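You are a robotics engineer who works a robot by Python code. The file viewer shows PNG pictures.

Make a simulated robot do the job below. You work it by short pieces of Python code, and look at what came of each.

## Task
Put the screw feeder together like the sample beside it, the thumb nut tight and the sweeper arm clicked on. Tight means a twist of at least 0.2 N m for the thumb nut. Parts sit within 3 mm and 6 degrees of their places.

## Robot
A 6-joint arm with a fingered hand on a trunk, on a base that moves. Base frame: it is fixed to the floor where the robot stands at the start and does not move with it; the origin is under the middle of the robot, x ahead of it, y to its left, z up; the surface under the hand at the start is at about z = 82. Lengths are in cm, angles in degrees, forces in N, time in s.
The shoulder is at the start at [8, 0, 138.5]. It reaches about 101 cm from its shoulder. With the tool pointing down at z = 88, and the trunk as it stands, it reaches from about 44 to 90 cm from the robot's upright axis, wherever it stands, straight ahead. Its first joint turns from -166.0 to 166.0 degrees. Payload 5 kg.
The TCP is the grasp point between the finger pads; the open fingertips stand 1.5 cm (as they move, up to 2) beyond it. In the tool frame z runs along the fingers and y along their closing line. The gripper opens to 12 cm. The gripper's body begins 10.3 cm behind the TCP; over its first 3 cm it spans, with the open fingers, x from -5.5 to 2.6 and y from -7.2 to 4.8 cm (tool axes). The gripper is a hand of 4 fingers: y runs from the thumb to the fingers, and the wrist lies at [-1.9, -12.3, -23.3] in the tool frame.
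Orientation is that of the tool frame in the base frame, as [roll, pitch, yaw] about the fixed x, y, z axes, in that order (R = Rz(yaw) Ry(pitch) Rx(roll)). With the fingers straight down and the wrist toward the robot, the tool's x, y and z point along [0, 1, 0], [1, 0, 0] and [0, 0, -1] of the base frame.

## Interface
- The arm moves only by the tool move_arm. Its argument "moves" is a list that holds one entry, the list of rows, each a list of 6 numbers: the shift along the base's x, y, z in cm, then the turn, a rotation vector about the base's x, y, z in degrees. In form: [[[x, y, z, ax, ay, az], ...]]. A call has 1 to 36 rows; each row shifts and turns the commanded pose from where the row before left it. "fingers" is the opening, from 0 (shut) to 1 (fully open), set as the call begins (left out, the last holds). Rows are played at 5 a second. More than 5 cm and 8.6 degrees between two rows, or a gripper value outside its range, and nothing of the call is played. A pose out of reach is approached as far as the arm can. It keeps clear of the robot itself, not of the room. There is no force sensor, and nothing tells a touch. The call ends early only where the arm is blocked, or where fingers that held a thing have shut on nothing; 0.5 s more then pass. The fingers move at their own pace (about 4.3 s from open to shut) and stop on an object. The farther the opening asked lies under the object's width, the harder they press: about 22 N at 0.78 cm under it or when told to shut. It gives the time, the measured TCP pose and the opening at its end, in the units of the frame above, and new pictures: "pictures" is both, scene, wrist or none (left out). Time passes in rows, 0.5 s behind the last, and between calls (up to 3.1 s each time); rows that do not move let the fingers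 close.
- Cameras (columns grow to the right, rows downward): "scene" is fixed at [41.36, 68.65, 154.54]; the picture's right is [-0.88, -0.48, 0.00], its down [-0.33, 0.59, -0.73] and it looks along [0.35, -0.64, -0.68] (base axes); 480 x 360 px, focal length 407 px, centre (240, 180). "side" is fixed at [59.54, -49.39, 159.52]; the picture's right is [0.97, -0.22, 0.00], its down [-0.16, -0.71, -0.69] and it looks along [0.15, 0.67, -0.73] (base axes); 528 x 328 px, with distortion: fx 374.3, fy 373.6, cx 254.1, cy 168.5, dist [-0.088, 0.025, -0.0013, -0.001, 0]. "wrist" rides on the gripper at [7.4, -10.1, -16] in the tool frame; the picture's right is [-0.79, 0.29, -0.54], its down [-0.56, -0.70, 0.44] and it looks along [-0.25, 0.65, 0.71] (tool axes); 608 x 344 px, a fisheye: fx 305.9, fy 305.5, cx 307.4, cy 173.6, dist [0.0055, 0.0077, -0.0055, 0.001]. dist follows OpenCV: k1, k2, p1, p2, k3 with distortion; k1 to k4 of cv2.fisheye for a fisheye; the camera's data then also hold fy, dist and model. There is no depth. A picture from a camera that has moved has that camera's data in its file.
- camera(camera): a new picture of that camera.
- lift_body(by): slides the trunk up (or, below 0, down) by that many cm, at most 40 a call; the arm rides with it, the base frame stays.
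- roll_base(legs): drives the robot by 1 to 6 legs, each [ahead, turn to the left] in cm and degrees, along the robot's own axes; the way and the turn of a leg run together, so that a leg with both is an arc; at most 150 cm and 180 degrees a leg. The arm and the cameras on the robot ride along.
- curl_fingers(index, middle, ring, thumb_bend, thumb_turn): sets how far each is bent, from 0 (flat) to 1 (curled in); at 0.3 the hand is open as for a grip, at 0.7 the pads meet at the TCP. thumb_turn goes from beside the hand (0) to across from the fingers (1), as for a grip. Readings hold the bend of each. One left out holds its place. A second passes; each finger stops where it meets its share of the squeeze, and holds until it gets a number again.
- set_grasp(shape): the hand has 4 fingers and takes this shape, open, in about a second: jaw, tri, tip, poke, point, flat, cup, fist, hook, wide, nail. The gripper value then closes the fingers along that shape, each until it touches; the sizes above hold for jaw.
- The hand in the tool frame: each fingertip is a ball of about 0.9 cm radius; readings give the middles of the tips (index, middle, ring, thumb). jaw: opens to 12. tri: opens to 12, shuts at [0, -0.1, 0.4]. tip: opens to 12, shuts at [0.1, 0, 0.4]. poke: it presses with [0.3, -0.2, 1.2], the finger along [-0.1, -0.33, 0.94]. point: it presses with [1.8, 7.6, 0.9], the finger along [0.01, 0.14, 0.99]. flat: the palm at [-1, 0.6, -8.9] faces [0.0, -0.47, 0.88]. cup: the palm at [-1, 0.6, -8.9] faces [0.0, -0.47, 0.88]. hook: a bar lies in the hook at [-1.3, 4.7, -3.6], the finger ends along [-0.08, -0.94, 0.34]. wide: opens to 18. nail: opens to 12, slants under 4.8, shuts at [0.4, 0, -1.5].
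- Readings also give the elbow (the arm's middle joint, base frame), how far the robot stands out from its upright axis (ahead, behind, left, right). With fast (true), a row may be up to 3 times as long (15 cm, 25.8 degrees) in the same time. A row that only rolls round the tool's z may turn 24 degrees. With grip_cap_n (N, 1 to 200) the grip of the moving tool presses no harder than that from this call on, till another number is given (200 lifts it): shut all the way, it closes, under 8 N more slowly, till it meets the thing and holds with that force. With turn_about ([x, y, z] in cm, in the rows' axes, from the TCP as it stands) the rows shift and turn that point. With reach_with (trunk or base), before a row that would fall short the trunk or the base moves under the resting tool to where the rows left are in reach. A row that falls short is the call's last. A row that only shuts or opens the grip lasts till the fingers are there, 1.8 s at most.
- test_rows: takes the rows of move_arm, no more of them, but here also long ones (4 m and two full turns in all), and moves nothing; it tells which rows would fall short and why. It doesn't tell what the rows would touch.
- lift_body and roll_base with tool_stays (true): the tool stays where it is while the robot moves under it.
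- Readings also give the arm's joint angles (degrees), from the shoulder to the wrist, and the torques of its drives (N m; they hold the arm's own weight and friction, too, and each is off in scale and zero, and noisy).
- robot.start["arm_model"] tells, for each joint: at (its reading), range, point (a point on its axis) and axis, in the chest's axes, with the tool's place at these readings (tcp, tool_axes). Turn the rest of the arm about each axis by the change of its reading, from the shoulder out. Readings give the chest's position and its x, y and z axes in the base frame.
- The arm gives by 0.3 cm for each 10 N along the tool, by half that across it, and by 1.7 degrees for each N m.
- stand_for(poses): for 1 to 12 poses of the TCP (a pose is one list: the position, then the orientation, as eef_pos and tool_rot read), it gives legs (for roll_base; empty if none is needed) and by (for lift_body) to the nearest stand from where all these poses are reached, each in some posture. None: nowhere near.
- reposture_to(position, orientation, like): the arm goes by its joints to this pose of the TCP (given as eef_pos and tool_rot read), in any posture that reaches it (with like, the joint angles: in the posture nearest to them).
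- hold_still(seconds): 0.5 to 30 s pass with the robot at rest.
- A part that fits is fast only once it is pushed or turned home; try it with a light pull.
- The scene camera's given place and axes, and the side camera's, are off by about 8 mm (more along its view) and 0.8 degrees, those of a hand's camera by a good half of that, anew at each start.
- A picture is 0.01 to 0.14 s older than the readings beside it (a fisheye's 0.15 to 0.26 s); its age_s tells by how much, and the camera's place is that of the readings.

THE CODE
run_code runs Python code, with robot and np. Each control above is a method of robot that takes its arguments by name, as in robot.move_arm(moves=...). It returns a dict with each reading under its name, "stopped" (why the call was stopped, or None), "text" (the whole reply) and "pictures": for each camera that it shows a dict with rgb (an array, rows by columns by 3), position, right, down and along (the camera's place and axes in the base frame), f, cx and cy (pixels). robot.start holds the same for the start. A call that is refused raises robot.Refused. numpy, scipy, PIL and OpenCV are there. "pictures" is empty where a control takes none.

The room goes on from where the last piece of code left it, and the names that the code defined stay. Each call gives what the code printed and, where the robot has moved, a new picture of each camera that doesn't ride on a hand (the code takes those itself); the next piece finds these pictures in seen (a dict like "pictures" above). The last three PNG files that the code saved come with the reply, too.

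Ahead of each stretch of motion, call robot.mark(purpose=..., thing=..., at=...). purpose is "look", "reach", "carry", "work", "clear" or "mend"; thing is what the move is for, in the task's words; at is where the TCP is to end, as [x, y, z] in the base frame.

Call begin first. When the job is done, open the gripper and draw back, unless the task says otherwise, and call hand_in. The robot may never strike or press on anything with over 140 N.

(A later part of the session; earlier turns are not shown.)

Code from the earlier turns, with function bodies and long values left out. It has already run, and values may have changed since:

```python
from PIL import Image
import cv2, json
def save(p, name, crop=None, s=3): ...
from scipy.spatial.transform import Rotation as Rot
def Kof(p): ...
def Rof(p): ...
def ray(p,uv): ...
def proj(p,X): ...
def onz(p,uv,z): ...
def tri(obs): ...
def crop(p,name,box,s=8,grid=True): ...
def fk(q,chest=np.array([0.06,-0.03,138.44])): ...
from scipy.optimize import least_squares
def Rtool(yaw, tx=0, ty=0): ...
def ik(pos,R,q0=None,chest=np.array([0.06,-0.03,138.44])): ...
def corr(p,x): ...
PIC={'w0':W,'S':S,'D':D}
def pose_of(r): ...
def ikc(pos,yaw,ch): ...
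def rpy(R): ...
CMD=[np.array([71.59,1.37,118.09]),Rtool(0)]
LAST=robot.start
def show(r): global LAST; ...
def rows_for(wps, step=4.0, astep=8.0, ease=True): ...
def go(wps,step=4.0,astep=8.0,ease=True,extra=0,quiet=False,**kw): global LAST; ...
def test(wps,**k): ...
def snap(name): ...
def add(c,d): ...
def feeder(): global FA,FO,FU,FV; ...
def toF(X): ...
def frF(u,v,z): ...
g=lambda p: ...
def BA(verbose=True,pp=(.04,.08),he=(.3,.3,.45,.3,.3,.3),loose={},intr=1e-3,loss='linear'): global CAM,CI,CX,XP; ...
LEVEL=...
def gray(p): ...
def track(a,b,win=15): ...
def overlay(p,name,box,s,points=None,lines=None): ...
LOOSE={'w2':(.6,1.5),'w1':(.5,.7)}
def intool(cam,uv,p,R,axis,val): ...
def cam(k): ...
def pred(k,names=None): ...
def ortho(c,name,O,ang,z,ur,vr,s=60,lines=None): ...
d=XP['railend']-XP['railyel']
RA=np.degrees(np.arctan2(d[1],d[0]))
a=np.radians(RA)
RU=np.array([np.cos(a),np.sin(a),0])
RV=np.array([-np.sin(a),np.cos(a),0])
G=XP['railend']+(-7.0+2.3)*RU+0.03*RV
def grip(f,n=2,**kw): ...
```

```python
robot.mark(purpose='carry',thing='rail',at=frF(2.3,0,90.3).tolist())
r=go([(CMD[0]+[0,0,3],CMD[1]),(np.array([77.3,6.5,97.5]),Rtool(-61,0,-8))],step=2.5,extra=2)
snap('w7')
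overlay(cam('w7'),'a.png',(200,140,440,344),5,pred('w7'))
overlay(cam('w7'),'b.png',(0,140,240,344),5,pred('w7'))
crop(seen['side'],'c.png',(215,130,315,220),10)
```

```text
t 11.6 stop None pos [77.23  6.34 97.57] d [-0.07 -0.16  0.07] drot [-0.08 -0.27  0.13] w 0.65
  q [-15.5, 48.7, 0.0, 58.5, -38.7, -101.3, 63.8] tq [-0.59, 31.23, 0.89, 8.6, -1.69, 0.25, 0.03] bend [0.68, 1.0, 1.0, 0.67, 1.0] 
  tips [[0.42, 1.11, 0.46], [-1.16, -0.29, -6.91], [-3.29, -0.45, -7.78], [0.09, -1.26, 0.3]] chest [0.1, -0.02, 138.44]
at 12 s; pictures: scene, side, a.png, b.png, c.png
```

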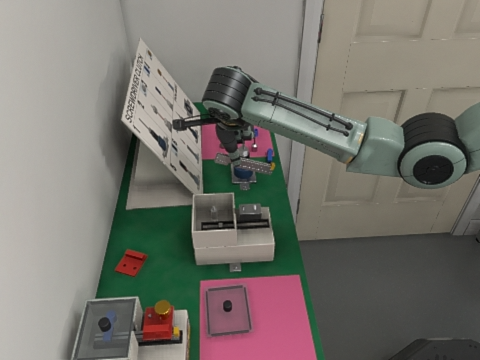

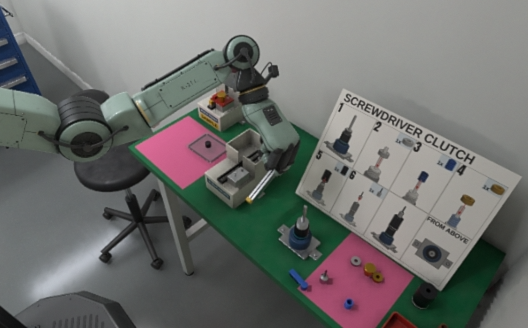

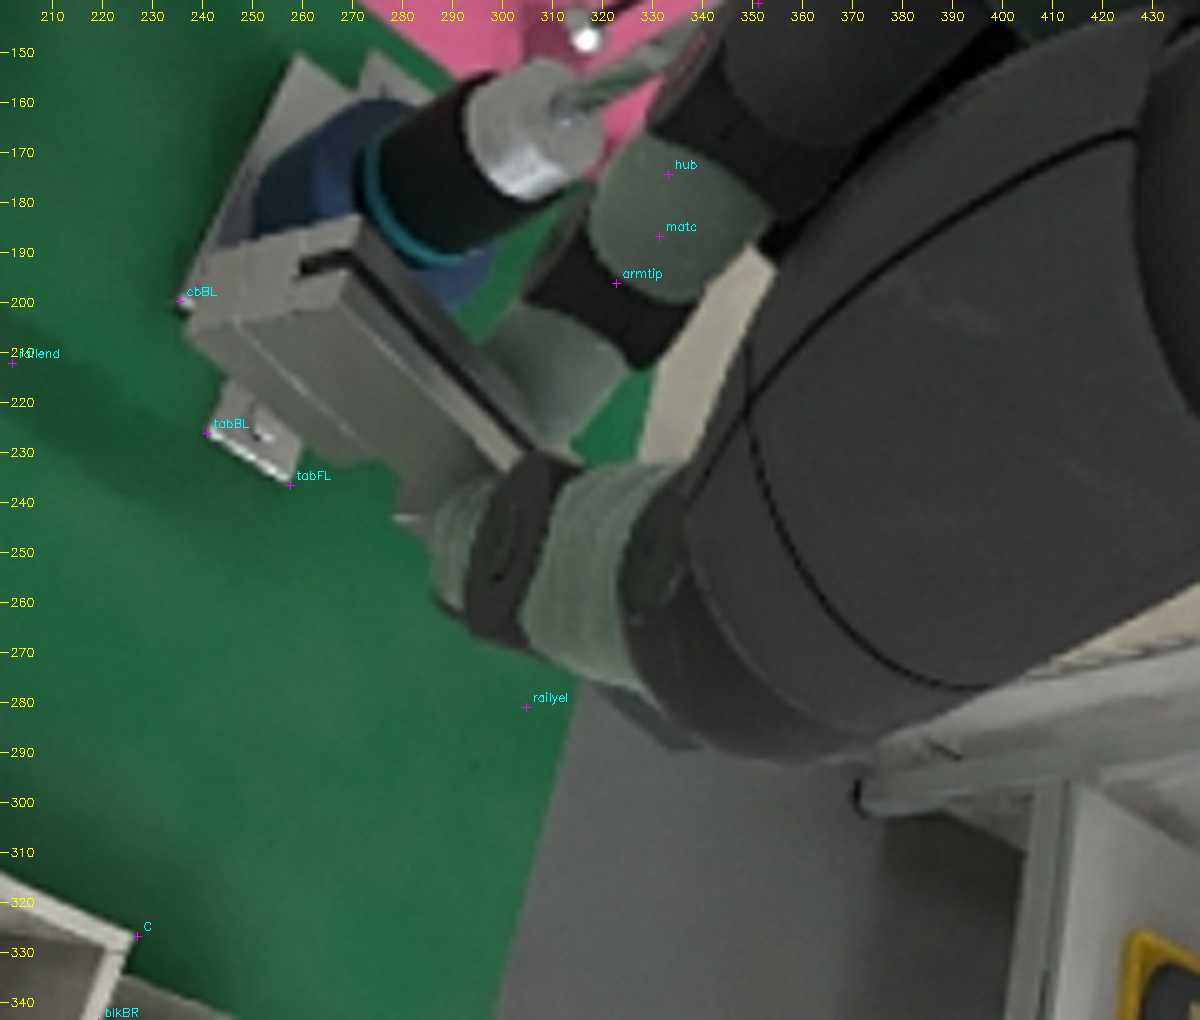

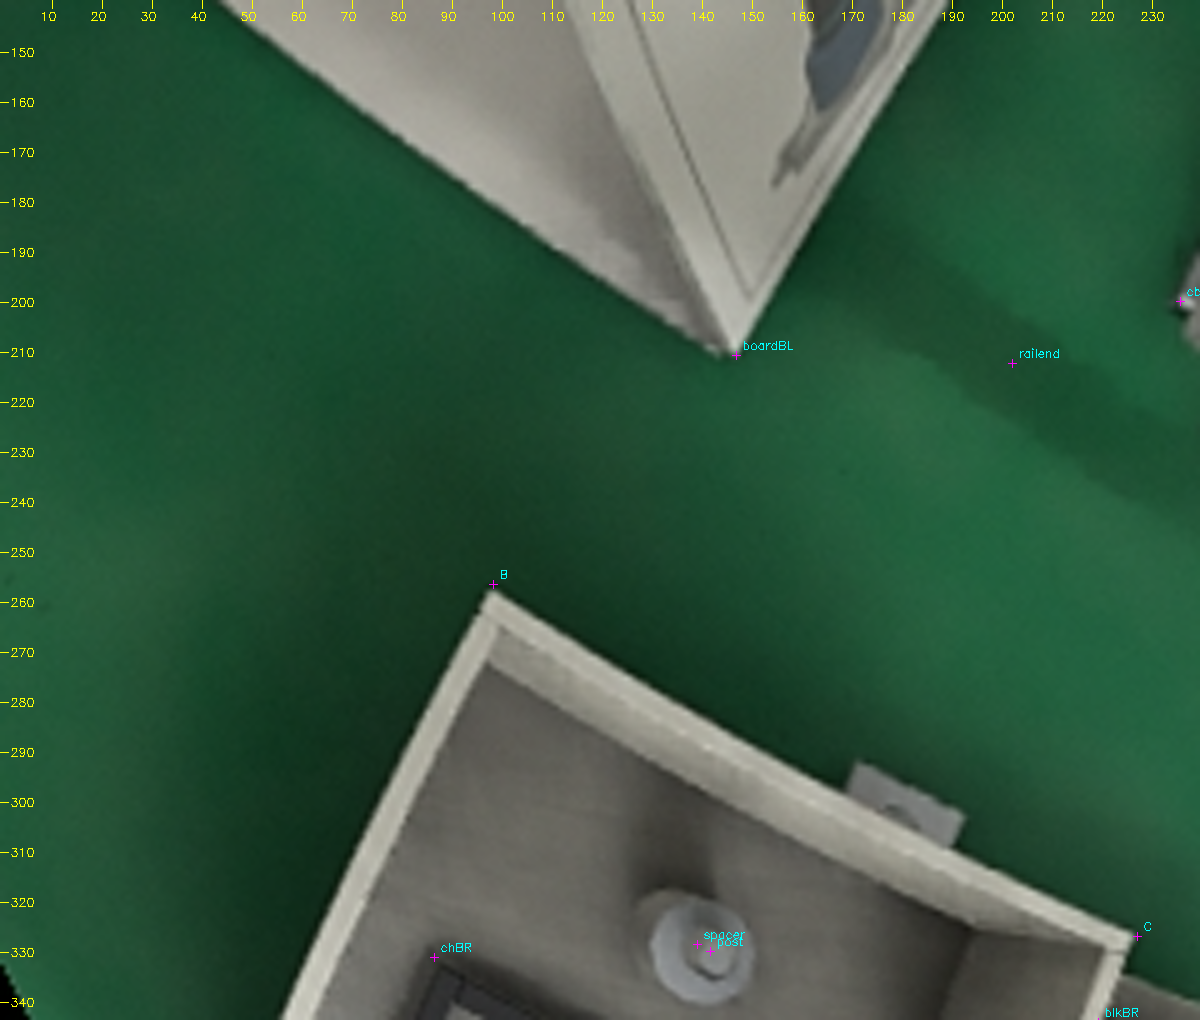

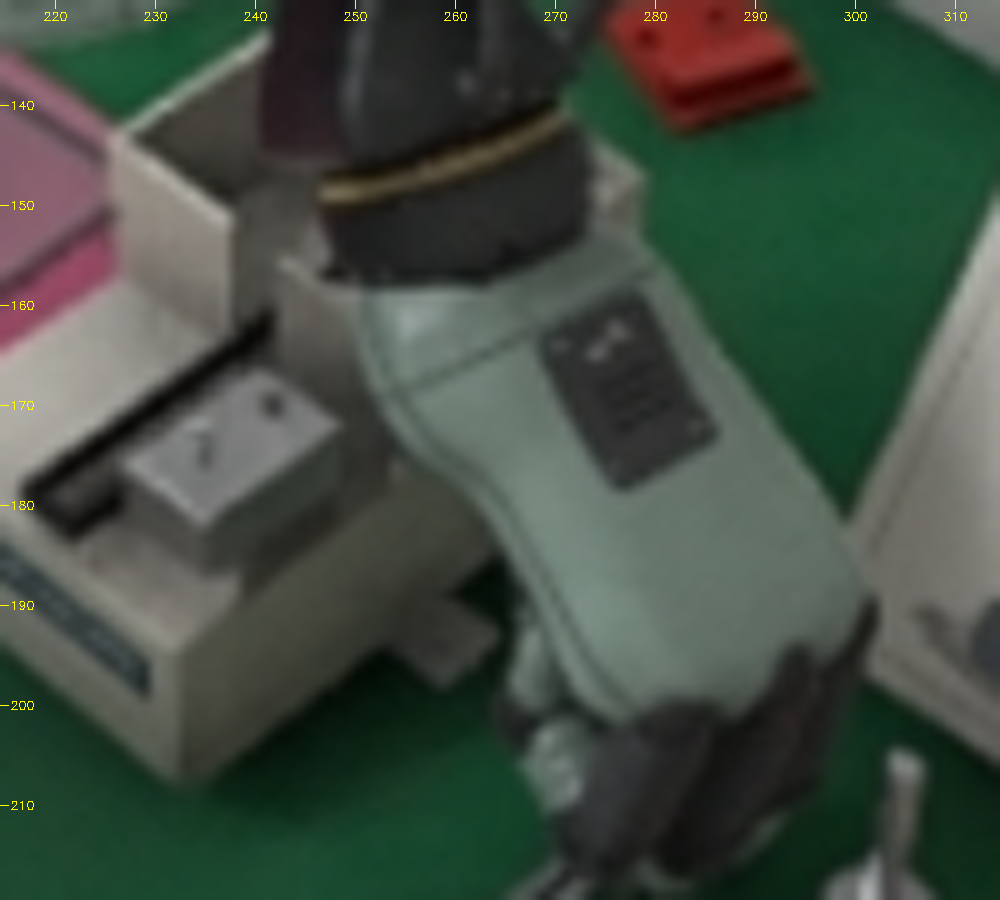

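```python
def fixed(k,p=None):
    c=dict(CAM[k]);c['rgb']=(p or seen[{'S':'scene','D':'side'}[k]])['rgb'];return c
S7,D7=fixed('S'),fixed('D')
crop(S7,'a.png',(205,130,285,190),14)
crop(D7,'b.png',(235,145,310,215),14)
crop(PIC['w7'],'c.png',(225,170,355,300),9)
```

```text
at 12 s; pictures: a.png, b.png, c.png
```

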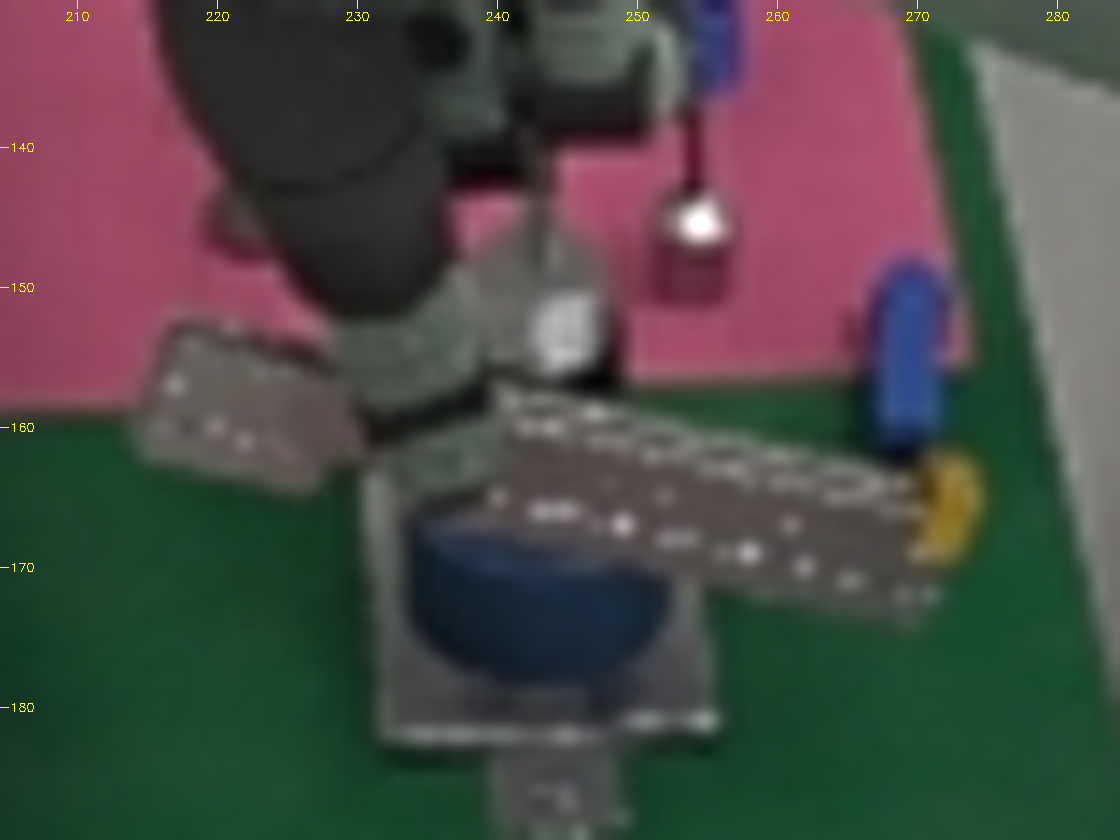

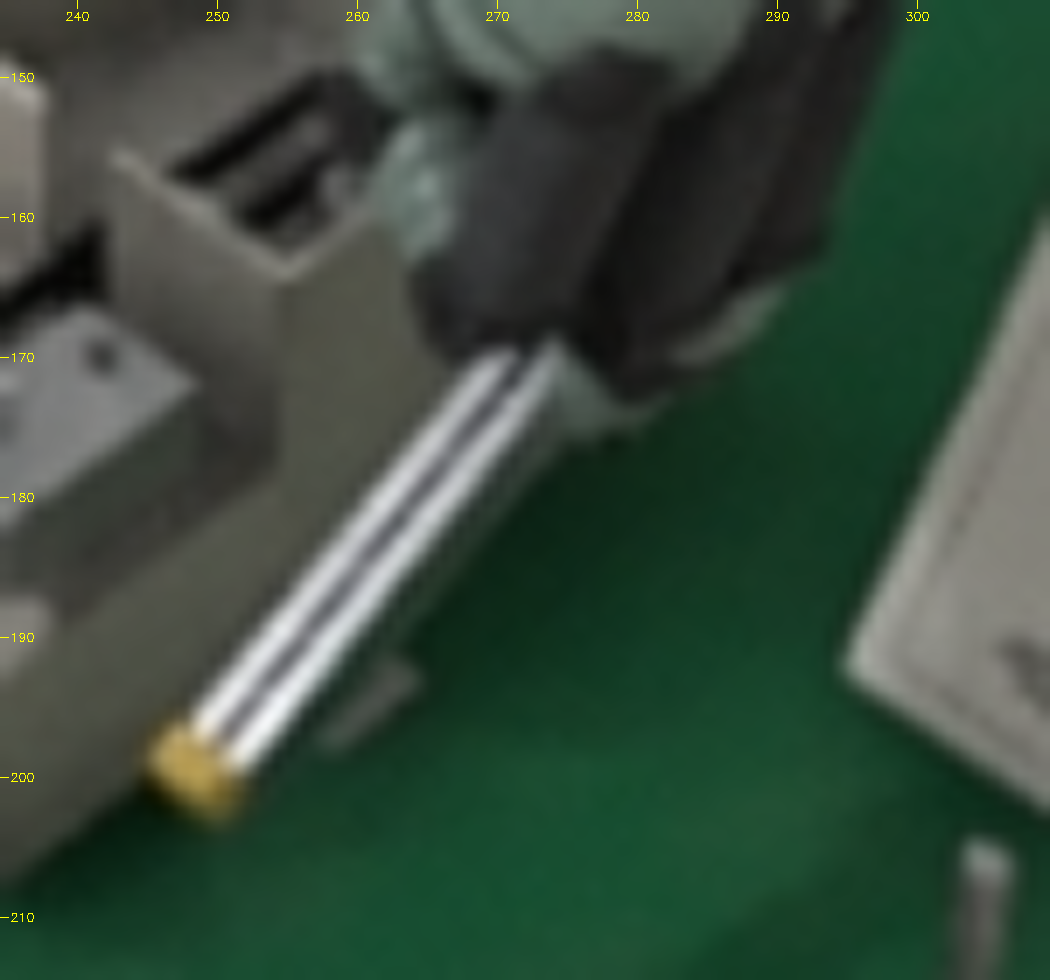

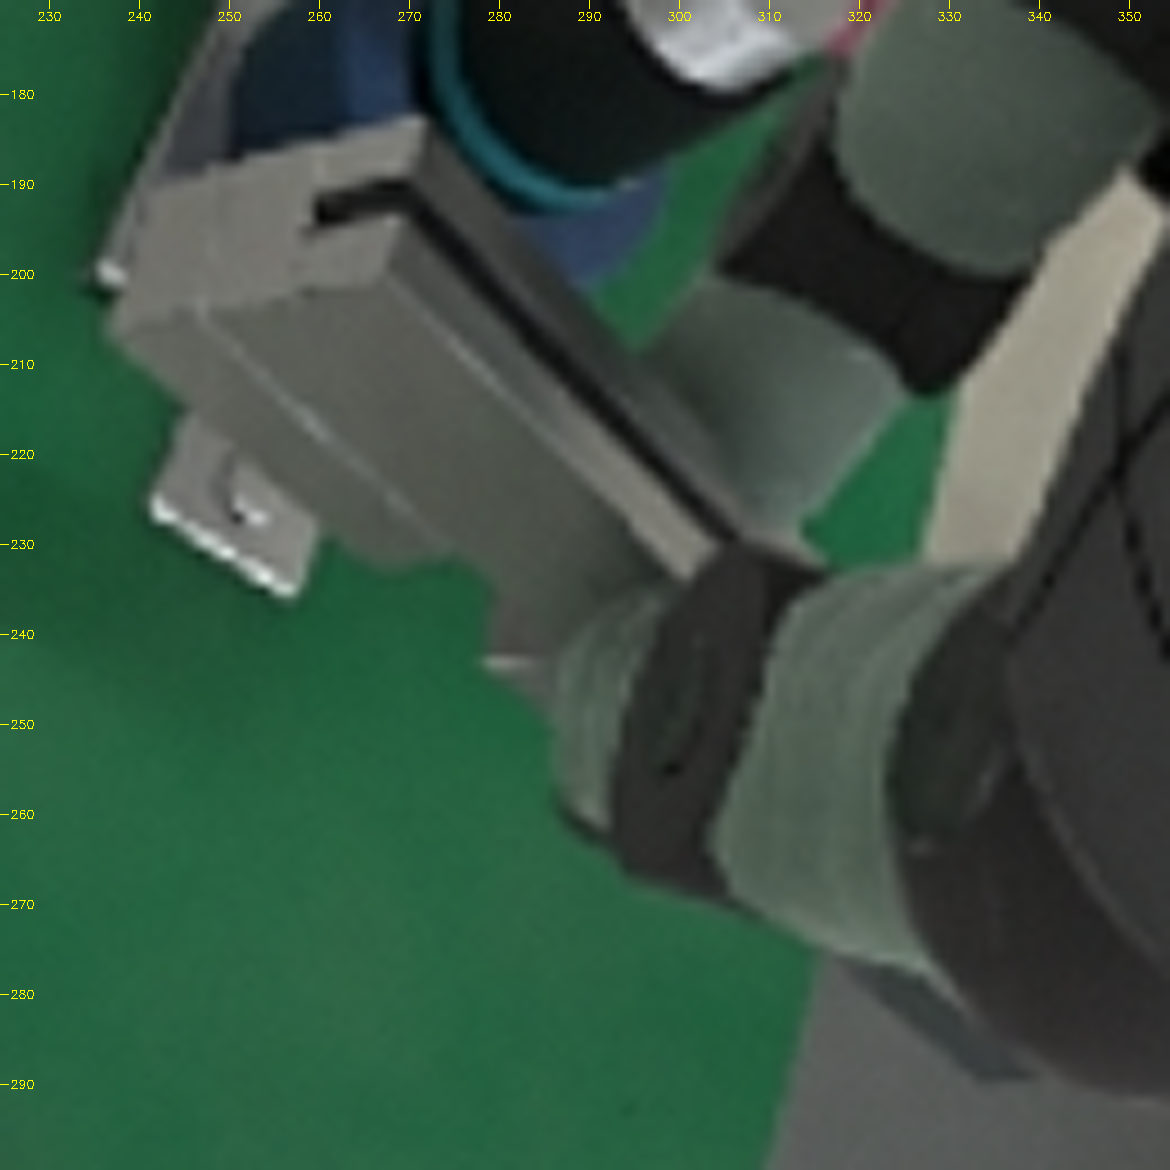

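```python
def fitpose(obs,p0,R0,lines=[],prior=None):
    def f(x):
        R=Rot.from_rotvec(x[3:]).as_matrix()@R0;p=p0+x[:3]
        r=[(proj(c,R@np.array(X,float)+p)-uv)/s for c,X,uv,s in obs]
        for c,X1,X2,uv,s in lines:
            d=ray(c,uv);n=np.cross(R@np.array(X1,float)+p-c['position'],R@np.array(X2,float)+p-c['position']);r.append([d@n/np.linalg.norm(n)*c['f']/s])
        if prior is not None: r.append(x/np.array(prior))
        return np.concatenate(r)
    s=least_squares(f,np.zeros(6));print('res',s.fun)
    return p0+s.x[:3],Rot.from_rotvec(s.x[3:]).as_matrix()@R0
def Rz(a): return Rot.from_euler('z',a,degrees=True).as_matrix()
def ypr(R): return Rot.from_matrix(R).as_euler('ZYX',degrees=True)
def box(u0,u1,v0,v1,z0,z1):
    L=[[(u0,v0,z),(u1,v0,z),(u1,v1,z),(u0,v1,z),(u0,v0,z)] for z in (z0,z1)]
    return L+[[(u,v,z0),(u,v,z1)] for u in (u0,u1) for v in (v0,v1)]
def place(L,p,R): return [np.array(l,float)@R.T+p for l in L]
RAIL=box(-7,7,-.6,.6,0,2.2)+box(-7,-6.2,-.6,.6,2.2,2.85)
c7=cam('w7')
pr,Rr=fitpose([(c7,(7,-.6,2.2),(271.5,182),.7),(c7,(7,.6,2.2),(266.3,200.3),.7),(c7,(7,.6,0),(236,206.7),.7),(c7,(7,-.6,0),(241.3,190.7),.7),(c7,(-7,.6,0),(333,290),.7),
(S7,(-7,.6,0),(270,174.3),.5),(S7,(7,.6,0),(213.7,162),.5),(S7,(-6.6,0,2.85),(273,164.7),.5),(D7,(-6.6,0,2.85),(248,199.7),.4)],np.array([75,5,94.]),Rz(28),
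lines=[(D7,(-7,0,2.2),(7,0,2.2),(260,185.3),.4),(D7,(-7,0,2.2),(7,0,2.2),(270,172.7),.4)])
print(pr,ypr(Rr));p7,R7=pose_of(LAST);print('pinch in rail',Rr.T@(p7+R7@[.25,-.07,.38]-pr),'front bottom',Rr@[-7,0,0]+pr)
overlay(c7,'a.png',(225,170,355,300),7,None,place(RAIL,pr,Rr))
overlay(S7,'b.png',(205,130,285,190),12,None,place(RAIL,pr,Rr))
overlay(D7,'c.png',(235,145,310,215),12,None,place(RAIL,pr,Rr))
```

```text
res [ 0.58  1.01  1.24  0.68 -1.13 -0.35 -0.75 -1.86 -0.25  0.95  0.65  1.15
  1.08  1.75  0.11 -2.4   0.62 -0.87 -0.93 -0.46]
[76.06  5.67 94.55] [ 36.71 -21.85   3.53]
pinch in rail [ 2.4  -0.    1.85] front bottom [70.85  1.79 91.94]
at 12 s; pictures: a.png, b.png, c.png
```

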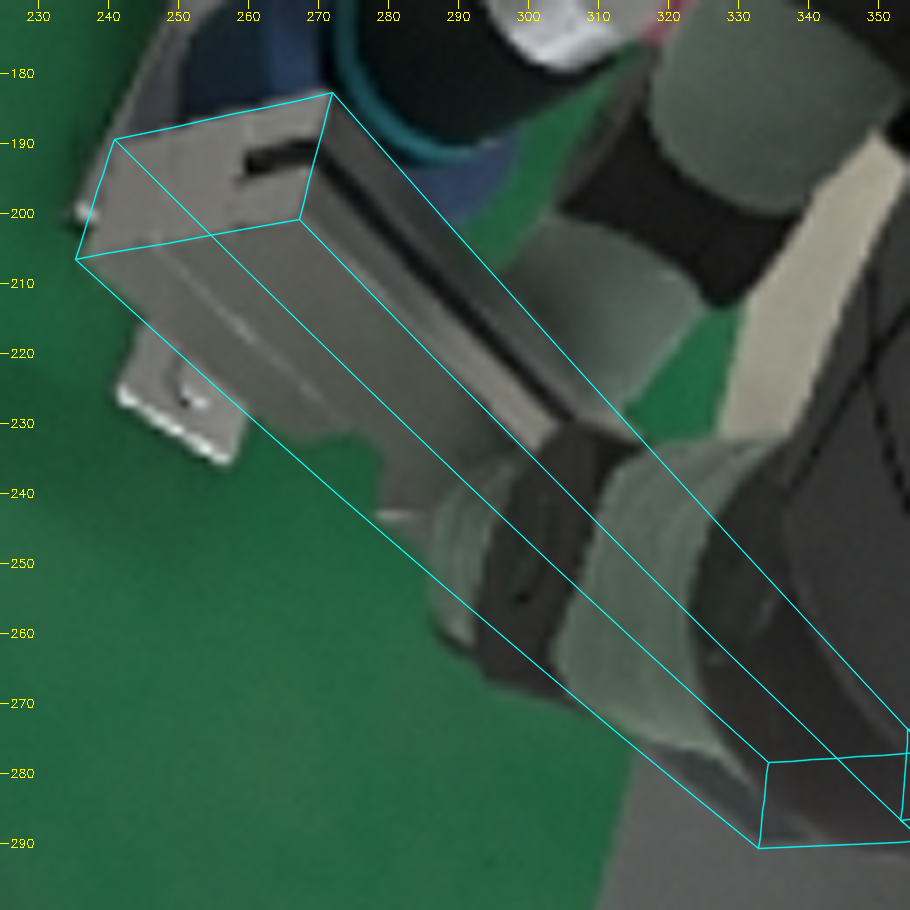

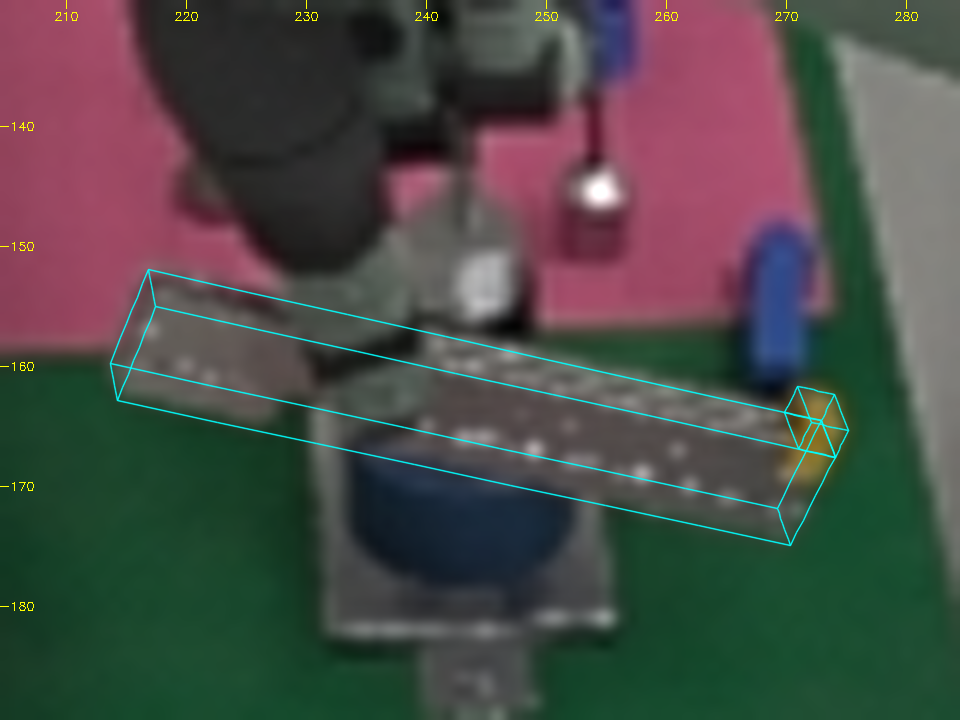

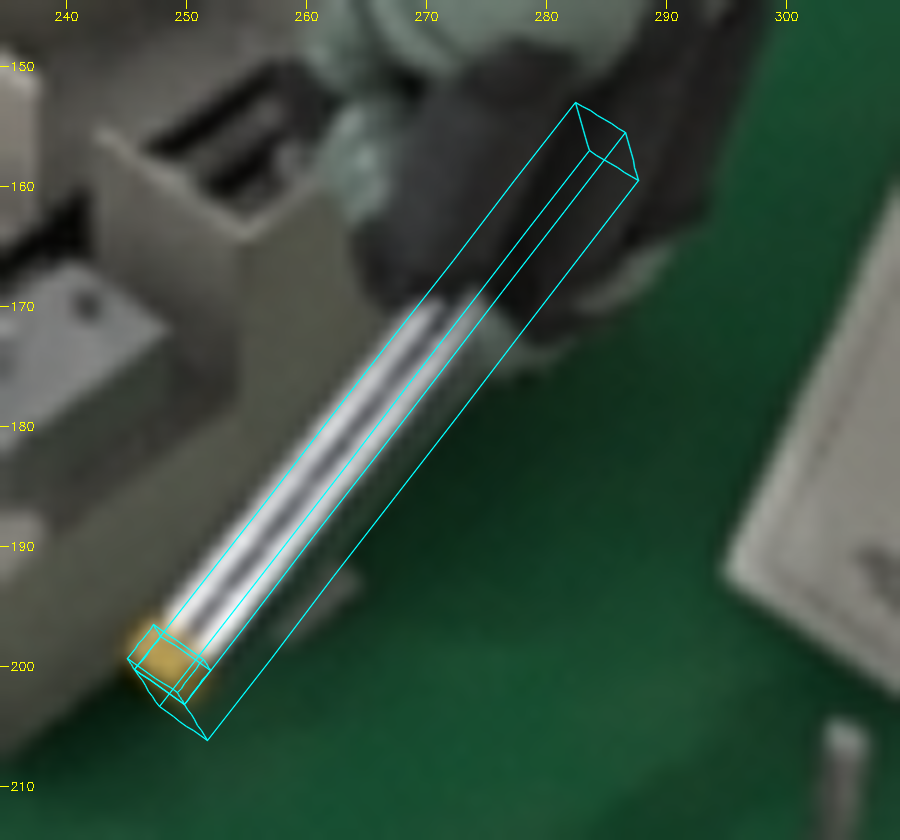

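```python
def rel(p,R,pt,Rt): return Rt.T@(p-pt),Rt.T@R
def toolfor(inh,p,R):
    Rt=R@inh[1].T;return p-Rt@inh[0],Rt
def Ry(y,p,r): return Rot.from_euler('ZYX',[y,p,r],degrees=True).as_matrix()
inh=rel(pr,Rr,p7,R7)
Rt=Ry(FA,-21.85,0);pt=frF(-6.5,0,91.3)-Rt@[-7,0,0]
tp,tR=toolfor(inh,pt,Rt);print(tp,toF(tp),rpy(tR))
w=[(np.array([76.6,9,99.8]),tR),(np.r_[tp[:2]-0.7*FV[:2],99.6],tR),(tp,tR)]
test(w,step=3)
for a,b in w: print(ik(a,b,LAST['joint angles']))
```

```text
[72.81 18.03 96.93] [ 1.33 -0.02 96.93] [176.5342750239457, 7.317897365735286, 23.206005524317455]
every row is in reach
fingertips at the last pose, as now bent (base frame): [[73.5, 17.1, 96.5], [72.3, 18.6, 103.9], [70.3, 17.9, 105.1], [72.2, 19.1, 96.6]]
(array([ -18.94,   51.07,    0.  ,   56.36,  -42.84, -105.81,   70.22]), np.float64(3.566999295509337e-14))
(array([ -26.64,   51.23,    0.  ,   55.7 ,  -43.25, -110.46,   76.24]), np.float64(2.2355049188333836e-14))
(array([ -27.23,   50.26,    0.  ,   53.13,  -42.41, -108.25,   79.24]), np.float64(1.6446329737971719e-12))
at 12 s; pictures: scene, side
```

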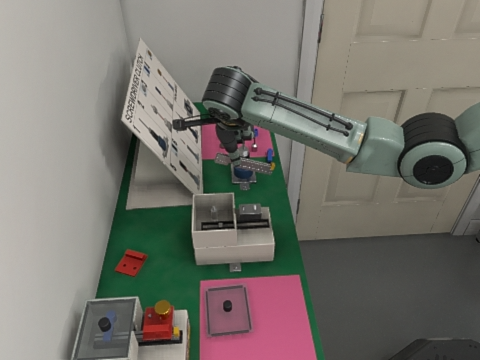

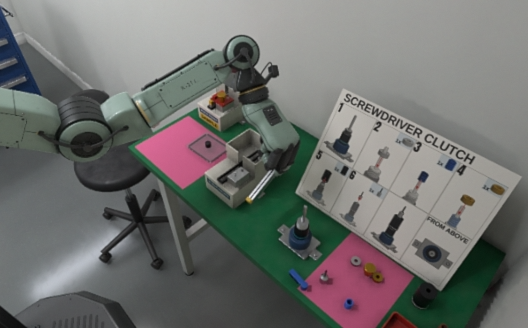

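```python
r=go([(np.array([76.6,9,100.2]),tR),(np.r_[tp[:2]-0.6*FV[:2],100.2],tR),(tp+[0,0,1.0],tR)],step=3,astep=5,extra=1,pictures='both')
print(r['pictures'].keys())
def all3(n):
    snap(n);return cam(n),fixed('S',robot.camera(camera='scene')['pictures']['scene']),fixed('D',robot.camera(camera='side')['pictures']['side'])
c8,S8,D8=all3('w8')
def held():
    p,R=pose_of(LAST);return p+R@inh[0],R@inh[1]
RF=Rz(FA)
FEED=place([box(-7.05,7.05,-.65,.65,88.9,88.9)[0],box(-7.4,7.4,-1.04,1.04,88.9,88.9)[0],box(-.05,8.87,-5.42,5.42,93.32,0)[0]],FO,RF)
pr,Rr=held()
overlay(c8,'a.png',(205,170,355,310),8,None,place(RAIL,pr,Rr)+FEED)
overlay(S8,'b.png',(200,170,280,235),14,None,place(RAIL,pr,Rr)[:1])
overlay(D8,'c.png',(205,125,280,195),14,None,place(RAIL,pr,Rr)[7:8])
```

```text
t 13.6 stop None pos [72.83 18.08 97.92] d [ 0.02  0.05 -0.01] drot [-0.19  0.11  0.41] w 0.65
  q [-27.2, 50.6, 0.0, 54.1, -42.8, -109.1, 78.0] tq [0.48, 31.46, 0.67, 7.99, -1.7, -0.12, 0.02] bend [0.67, 1.0, 1.0, 0.67, 1.0] 
  tips [[0.42, 1.29, 0.45], [-1.16, -0.29, -6.91], [-3.29, -0.45, -7.78], [0.34, -1.27, 0.39]] chest [0.08, -0.01, 138.44]
dict_keys(['scene', 'wrist'])
at 14 s; pictures: scene, side, a.png, b.png, c.png
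```

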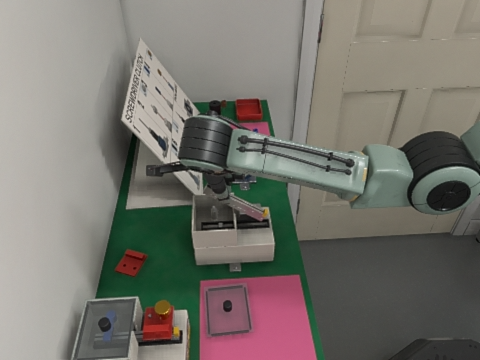

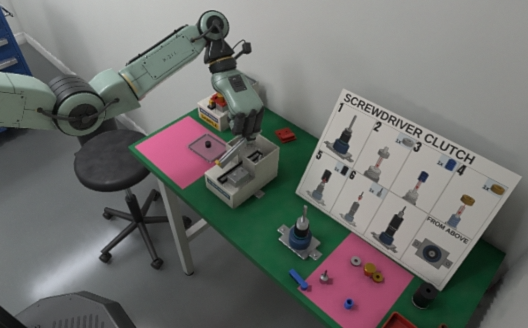

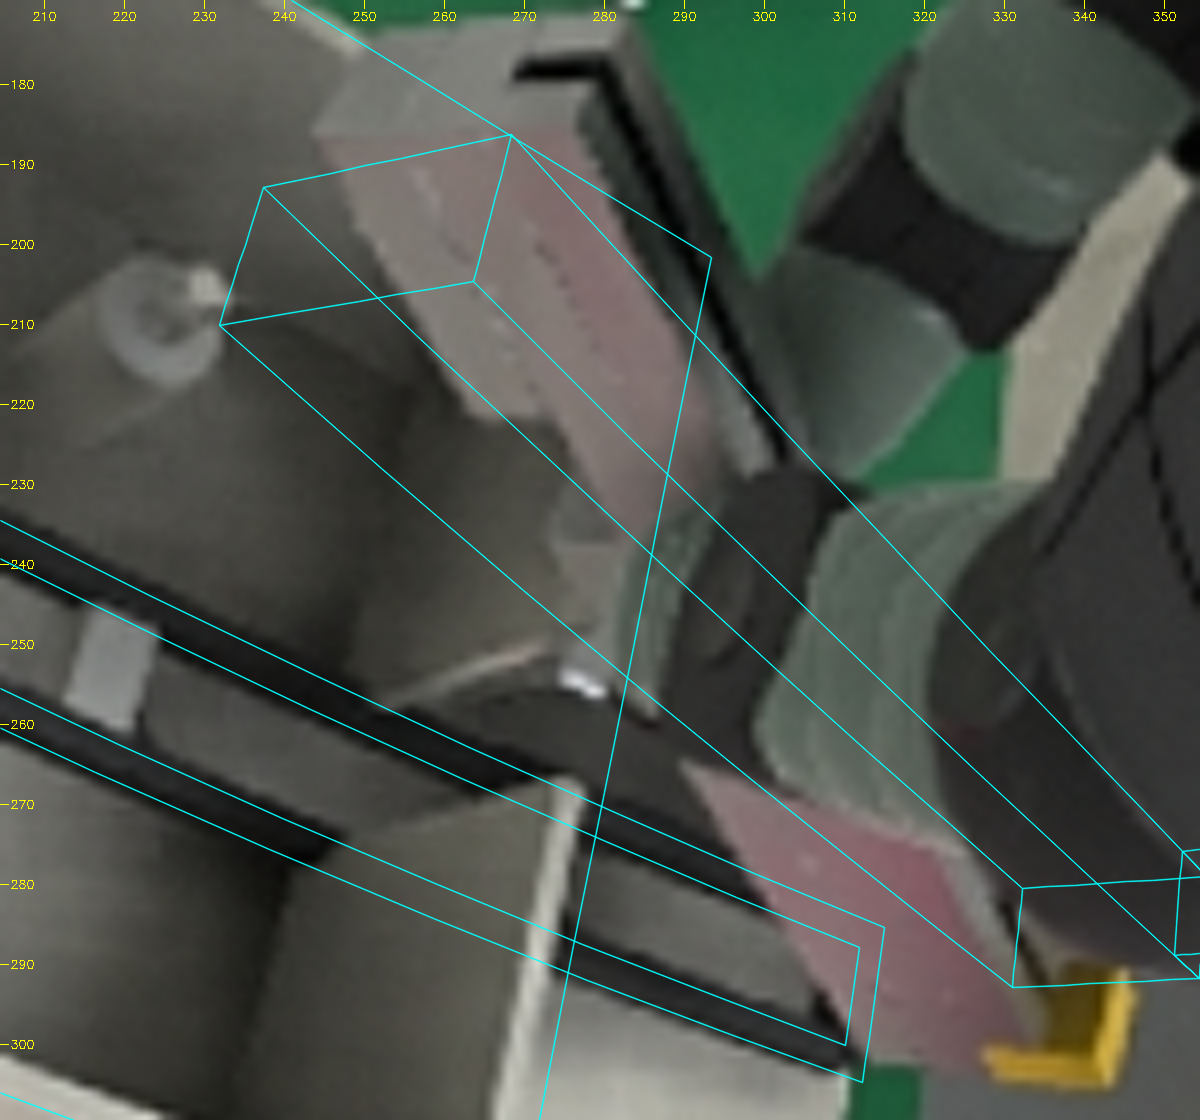

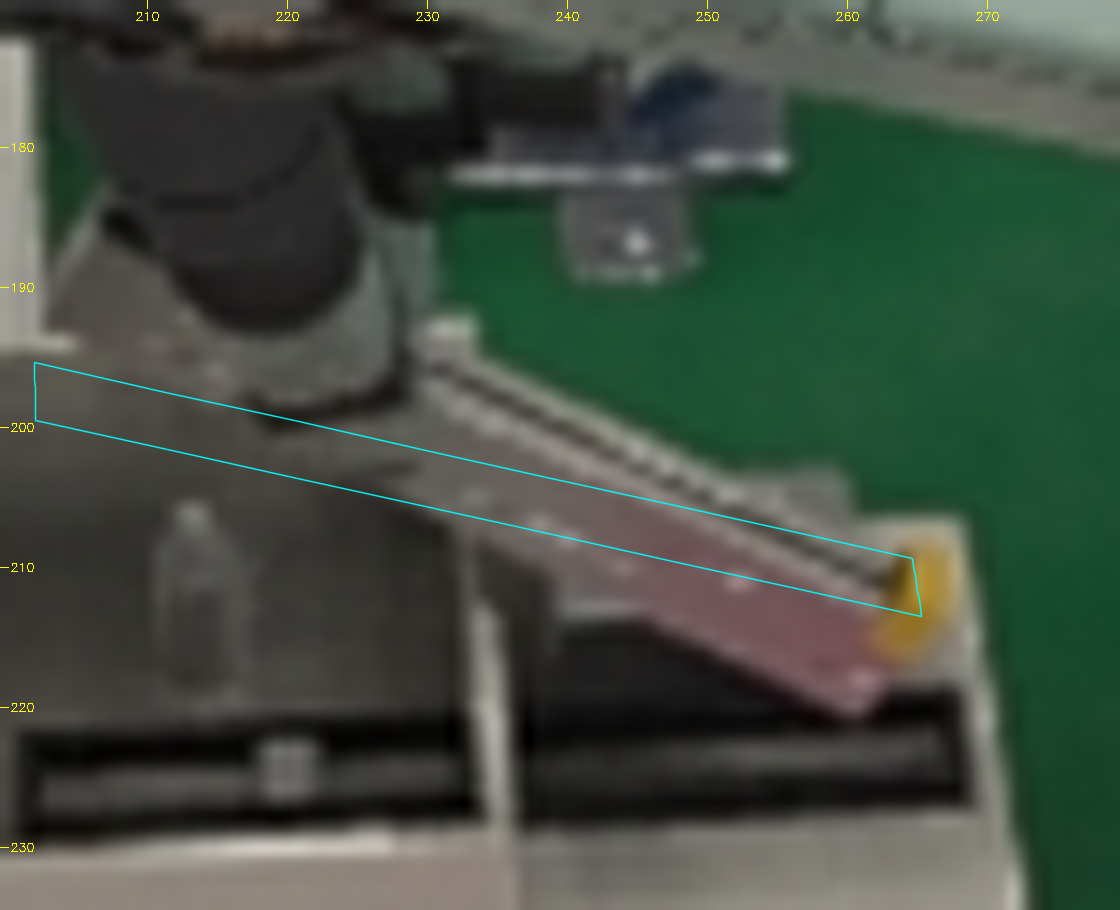

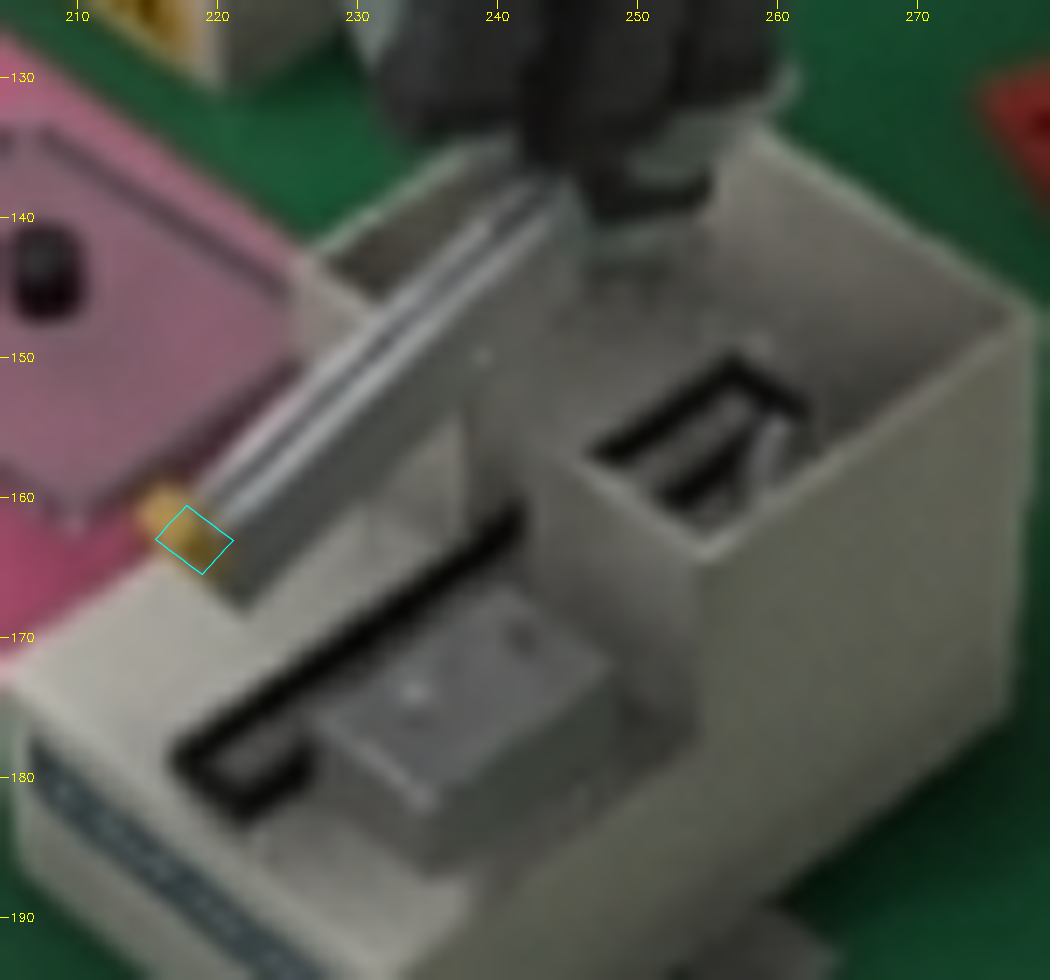

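```python
overlay(c8,'a.png',(60,90,360,344),4.5,pred('w8',['A','B','C','D','chBL','chBR','chFL','chFR','key','post','spacer','slotL','slotR','blkBL']))
```

```text
at 14 s; pictures: a.png
```

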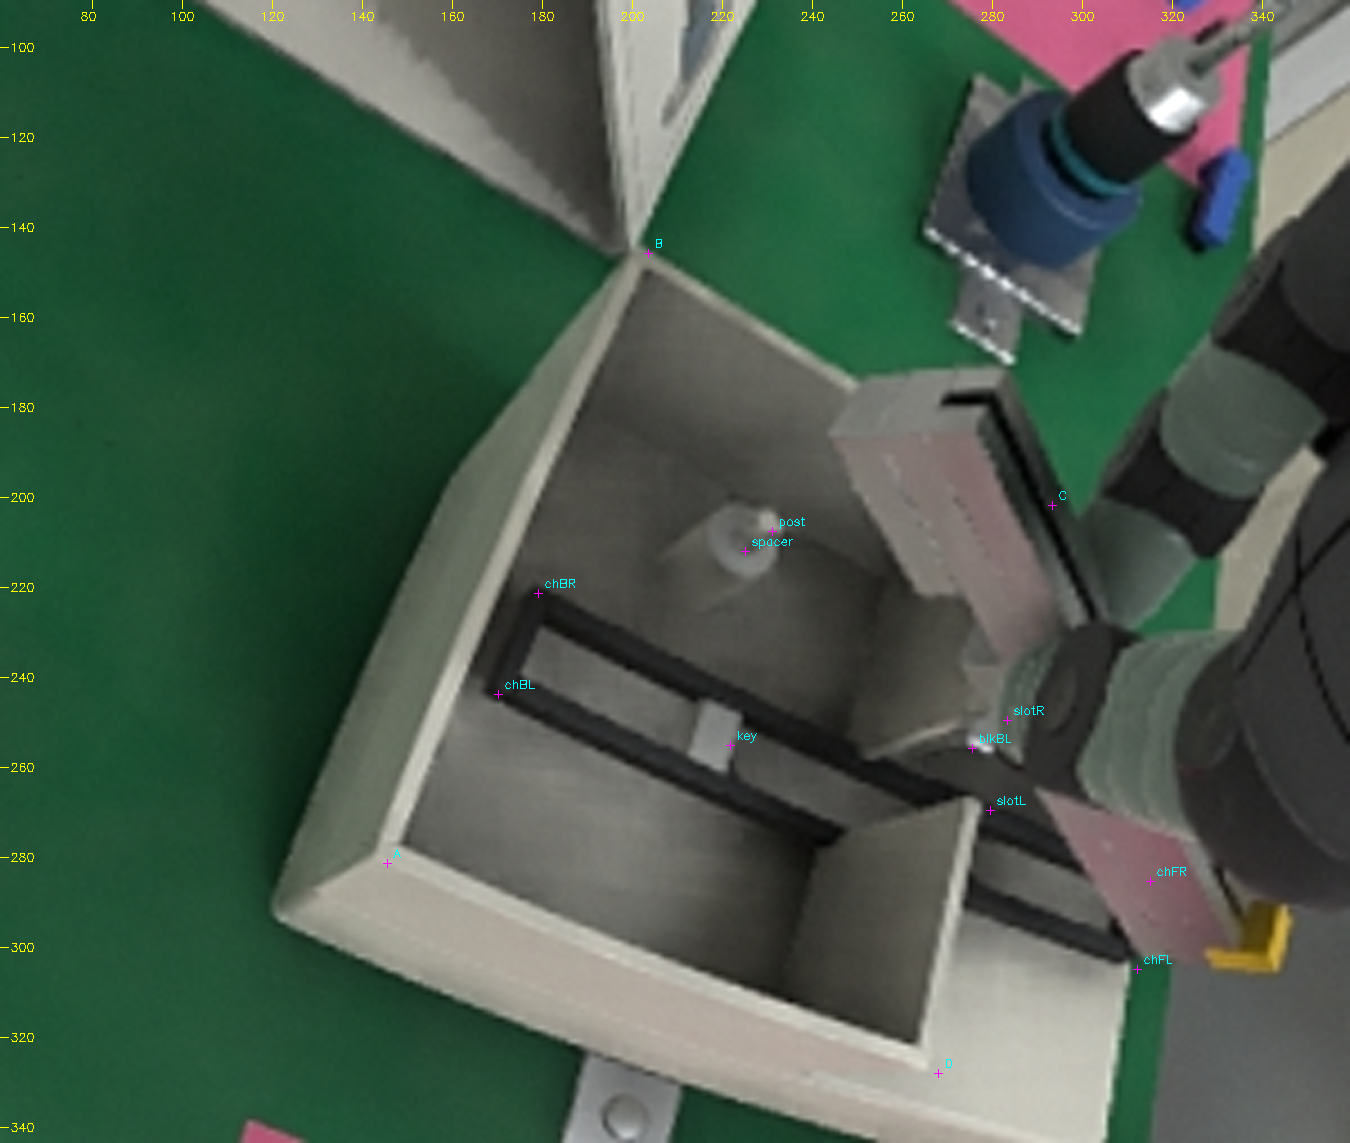

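```python
def pnp(c,d,sig=(.3,.3,.3,.3,.3,.3)):
    X=np.array([XP[k] for k in d]);U=np.array(list(d.values()))
    s=least_squares(lambda x:np.r_[(proj(corr(c,x),X)-U).ravel()/0.5,x/np.array(sig)],np.zeros(6))
    c2=corr(c,s.x);print('pnp',s.x,'shift',c2['position']-c['position'],'rms',np.sqrt(np.mean((proj(c2,X)-U)**2)));return c2
c8=pnp(cam('w8'),{'B':(201.5,145),'chBR':(177.5,220.3),'chBL':(167.5,243),'key':(218.3,253.2),'post':(230,205.3),'spacer':(224.3,209.6),'slotL':(277.3,267.6),'D':(265.3,326.5),'chFL':(309.8,303.3),'A':(143.3,280.5),'tabFL':(284.7,170.5),'cbBL':(264.5,141)})
pr,Rr=fitpose([(c8,(7,-.6,2.2),(282.5,170.5),.7),(c8,(7,.6,2.2),(276,185.3),.7),(c8,(7,.6,0),(243.3,186),.7),(c8,(7,-.6,0),(250.5,173.7),.7),(c8,(-7,.6,0),(313.3,302.3),.7),(c8,(-7,.6,2.85),(344,305.3),.7),(c8,(-6.2,.6,2.2),(327,300.3),.7),
(S8,(-7,.6,0),(261,221),.5),(S8,(7,.6,0),(202.3,193),.7),(S8,(-6.6,0,2.85),(265.8,211),.5),(D8,(-6.6,0,2.85),(217,161.3),.4),(D8,(-7,-.6,0),(221.7,168.5),.4)],pr,Rr,
lines=[(D8,(-7,0,2.2),(7,0,2.2),(231.5,149.3),.4),(S8,(-7,0,2.2),(7,0,2.2),(240,200.3),.5)])
def rep(pr,Rr):
    p,R=pose_of(LAST);t=np.array(LAST['fingertips']);m=(t[0]+t[3])/2
    print('ctr',toF(pr),'ypr',ypr(Rr)-[FA,0,0],'pinch in rail',Rr.T@(p+R@m-pr),'pinch',toF(p+R@m),'front',toF(Rr@[-7,0,0]+pr),'back',toF(Rr@[7,0,0]+pr))
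rep(pr,Rr)
overlay(c8,'a.png',(205,160,355,310),7,None,place(RAIL,pr,Rr)+FEED)
```

```text
pnp [ 0.18 -0.07  0.01 -0.39 -0.05 -0.11] shift [-0.04 -0.12  0.14] rms 0.6373472017551772
res [ 1.33  0.3   0.09  0.36 -2.18  0.54 -0.48 -1.89 -3.68  0.2  -2.81  0.93
  8.06  1.21 -0.86  0.26 -0.96 -0.84  1.08 -0.77 -0.73  1.55  1.43  1.14
 -0.97 -0.19]
ctr [ 0.48  0.05 94.83] ypr [-11.04 -29.83   0.7 ] pinch in rail [2.35 0.14 1.67] pinch [ 1.69 -0.07 97.46] front [-5.48  1.21 91.35] back [ 6.44 -1.12 98.31]
at 14 s; pictures: a.png
```

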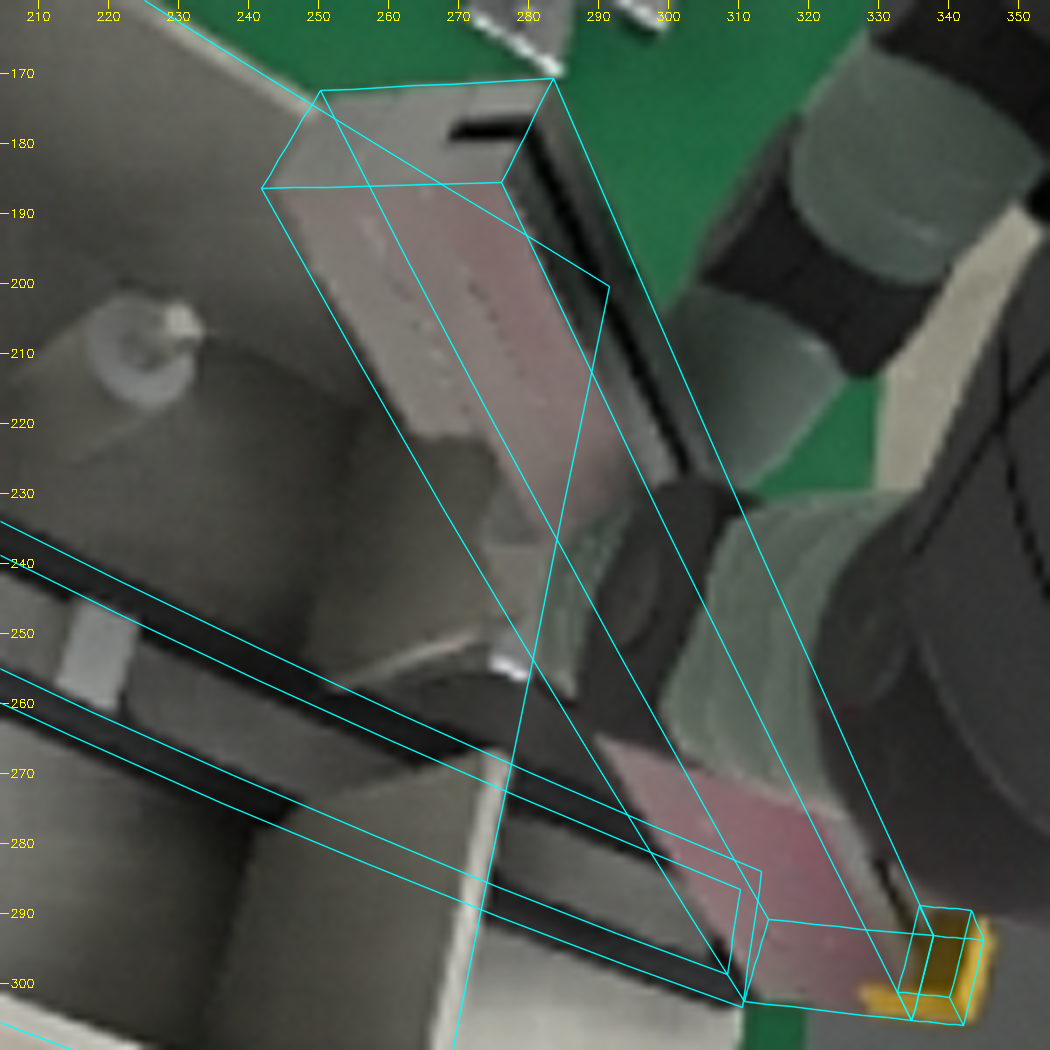

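```python
def nudge(du=0,dv=0,dz=0,yaw=0,about=None,**kw):
    Q=Rz(yaw);c=CMD[0] if about is None else np.array(about,float)
    return go([(c+Q@(CMD[0]-c)+du*FU+dv*FV+[0,0,dz],Q@CMD[1])],**kw)
inh=rel(pr,Rr,*pose_of(LAST))
r=nudge(0,0.15,-1.0,10,step=0.5,astep=5,extra=2)
c9,S9,D9=all3('w9');pr,Rr=held()
KEYS=['A','B','C','D','chBL','chBR','chFL','key','post','spacer','slotL','tabFL','cbBL']
overlay(c9,'a.png',(160,140,370,335),6,pred('w9',KEYS))
crop(S9,'b.png',(200,175,280,235),14)
crop(D9,'c.png',(205,125,280,195),14)
```

```text
t 14.9 stop None pos [72.71 18.13 97.03] d [-0.02 -0.02  0.1 ] drot [-0.1   0.27  0.09] w 0.61
  q [-27.5, 45.7, 0.0, 62.1, -42.8, -105.1, 68.8] tq [0.07, 30.83, 0.67, 8.35, -1.78, 0.19, 0.08] bend [0.68, 1.0, 1.0, 0.68, 1.0] 
  tips [[0.4, 1.13, 0.5], [-1.16, -0.29, -6.91], [-3.29, -0.45, -7.78], [0.25, -1.27, 0.34]] chest [0.1, -0.01, 138.43]
at 15 s; pictures: scene, side, a.png, b.png, c.png
```

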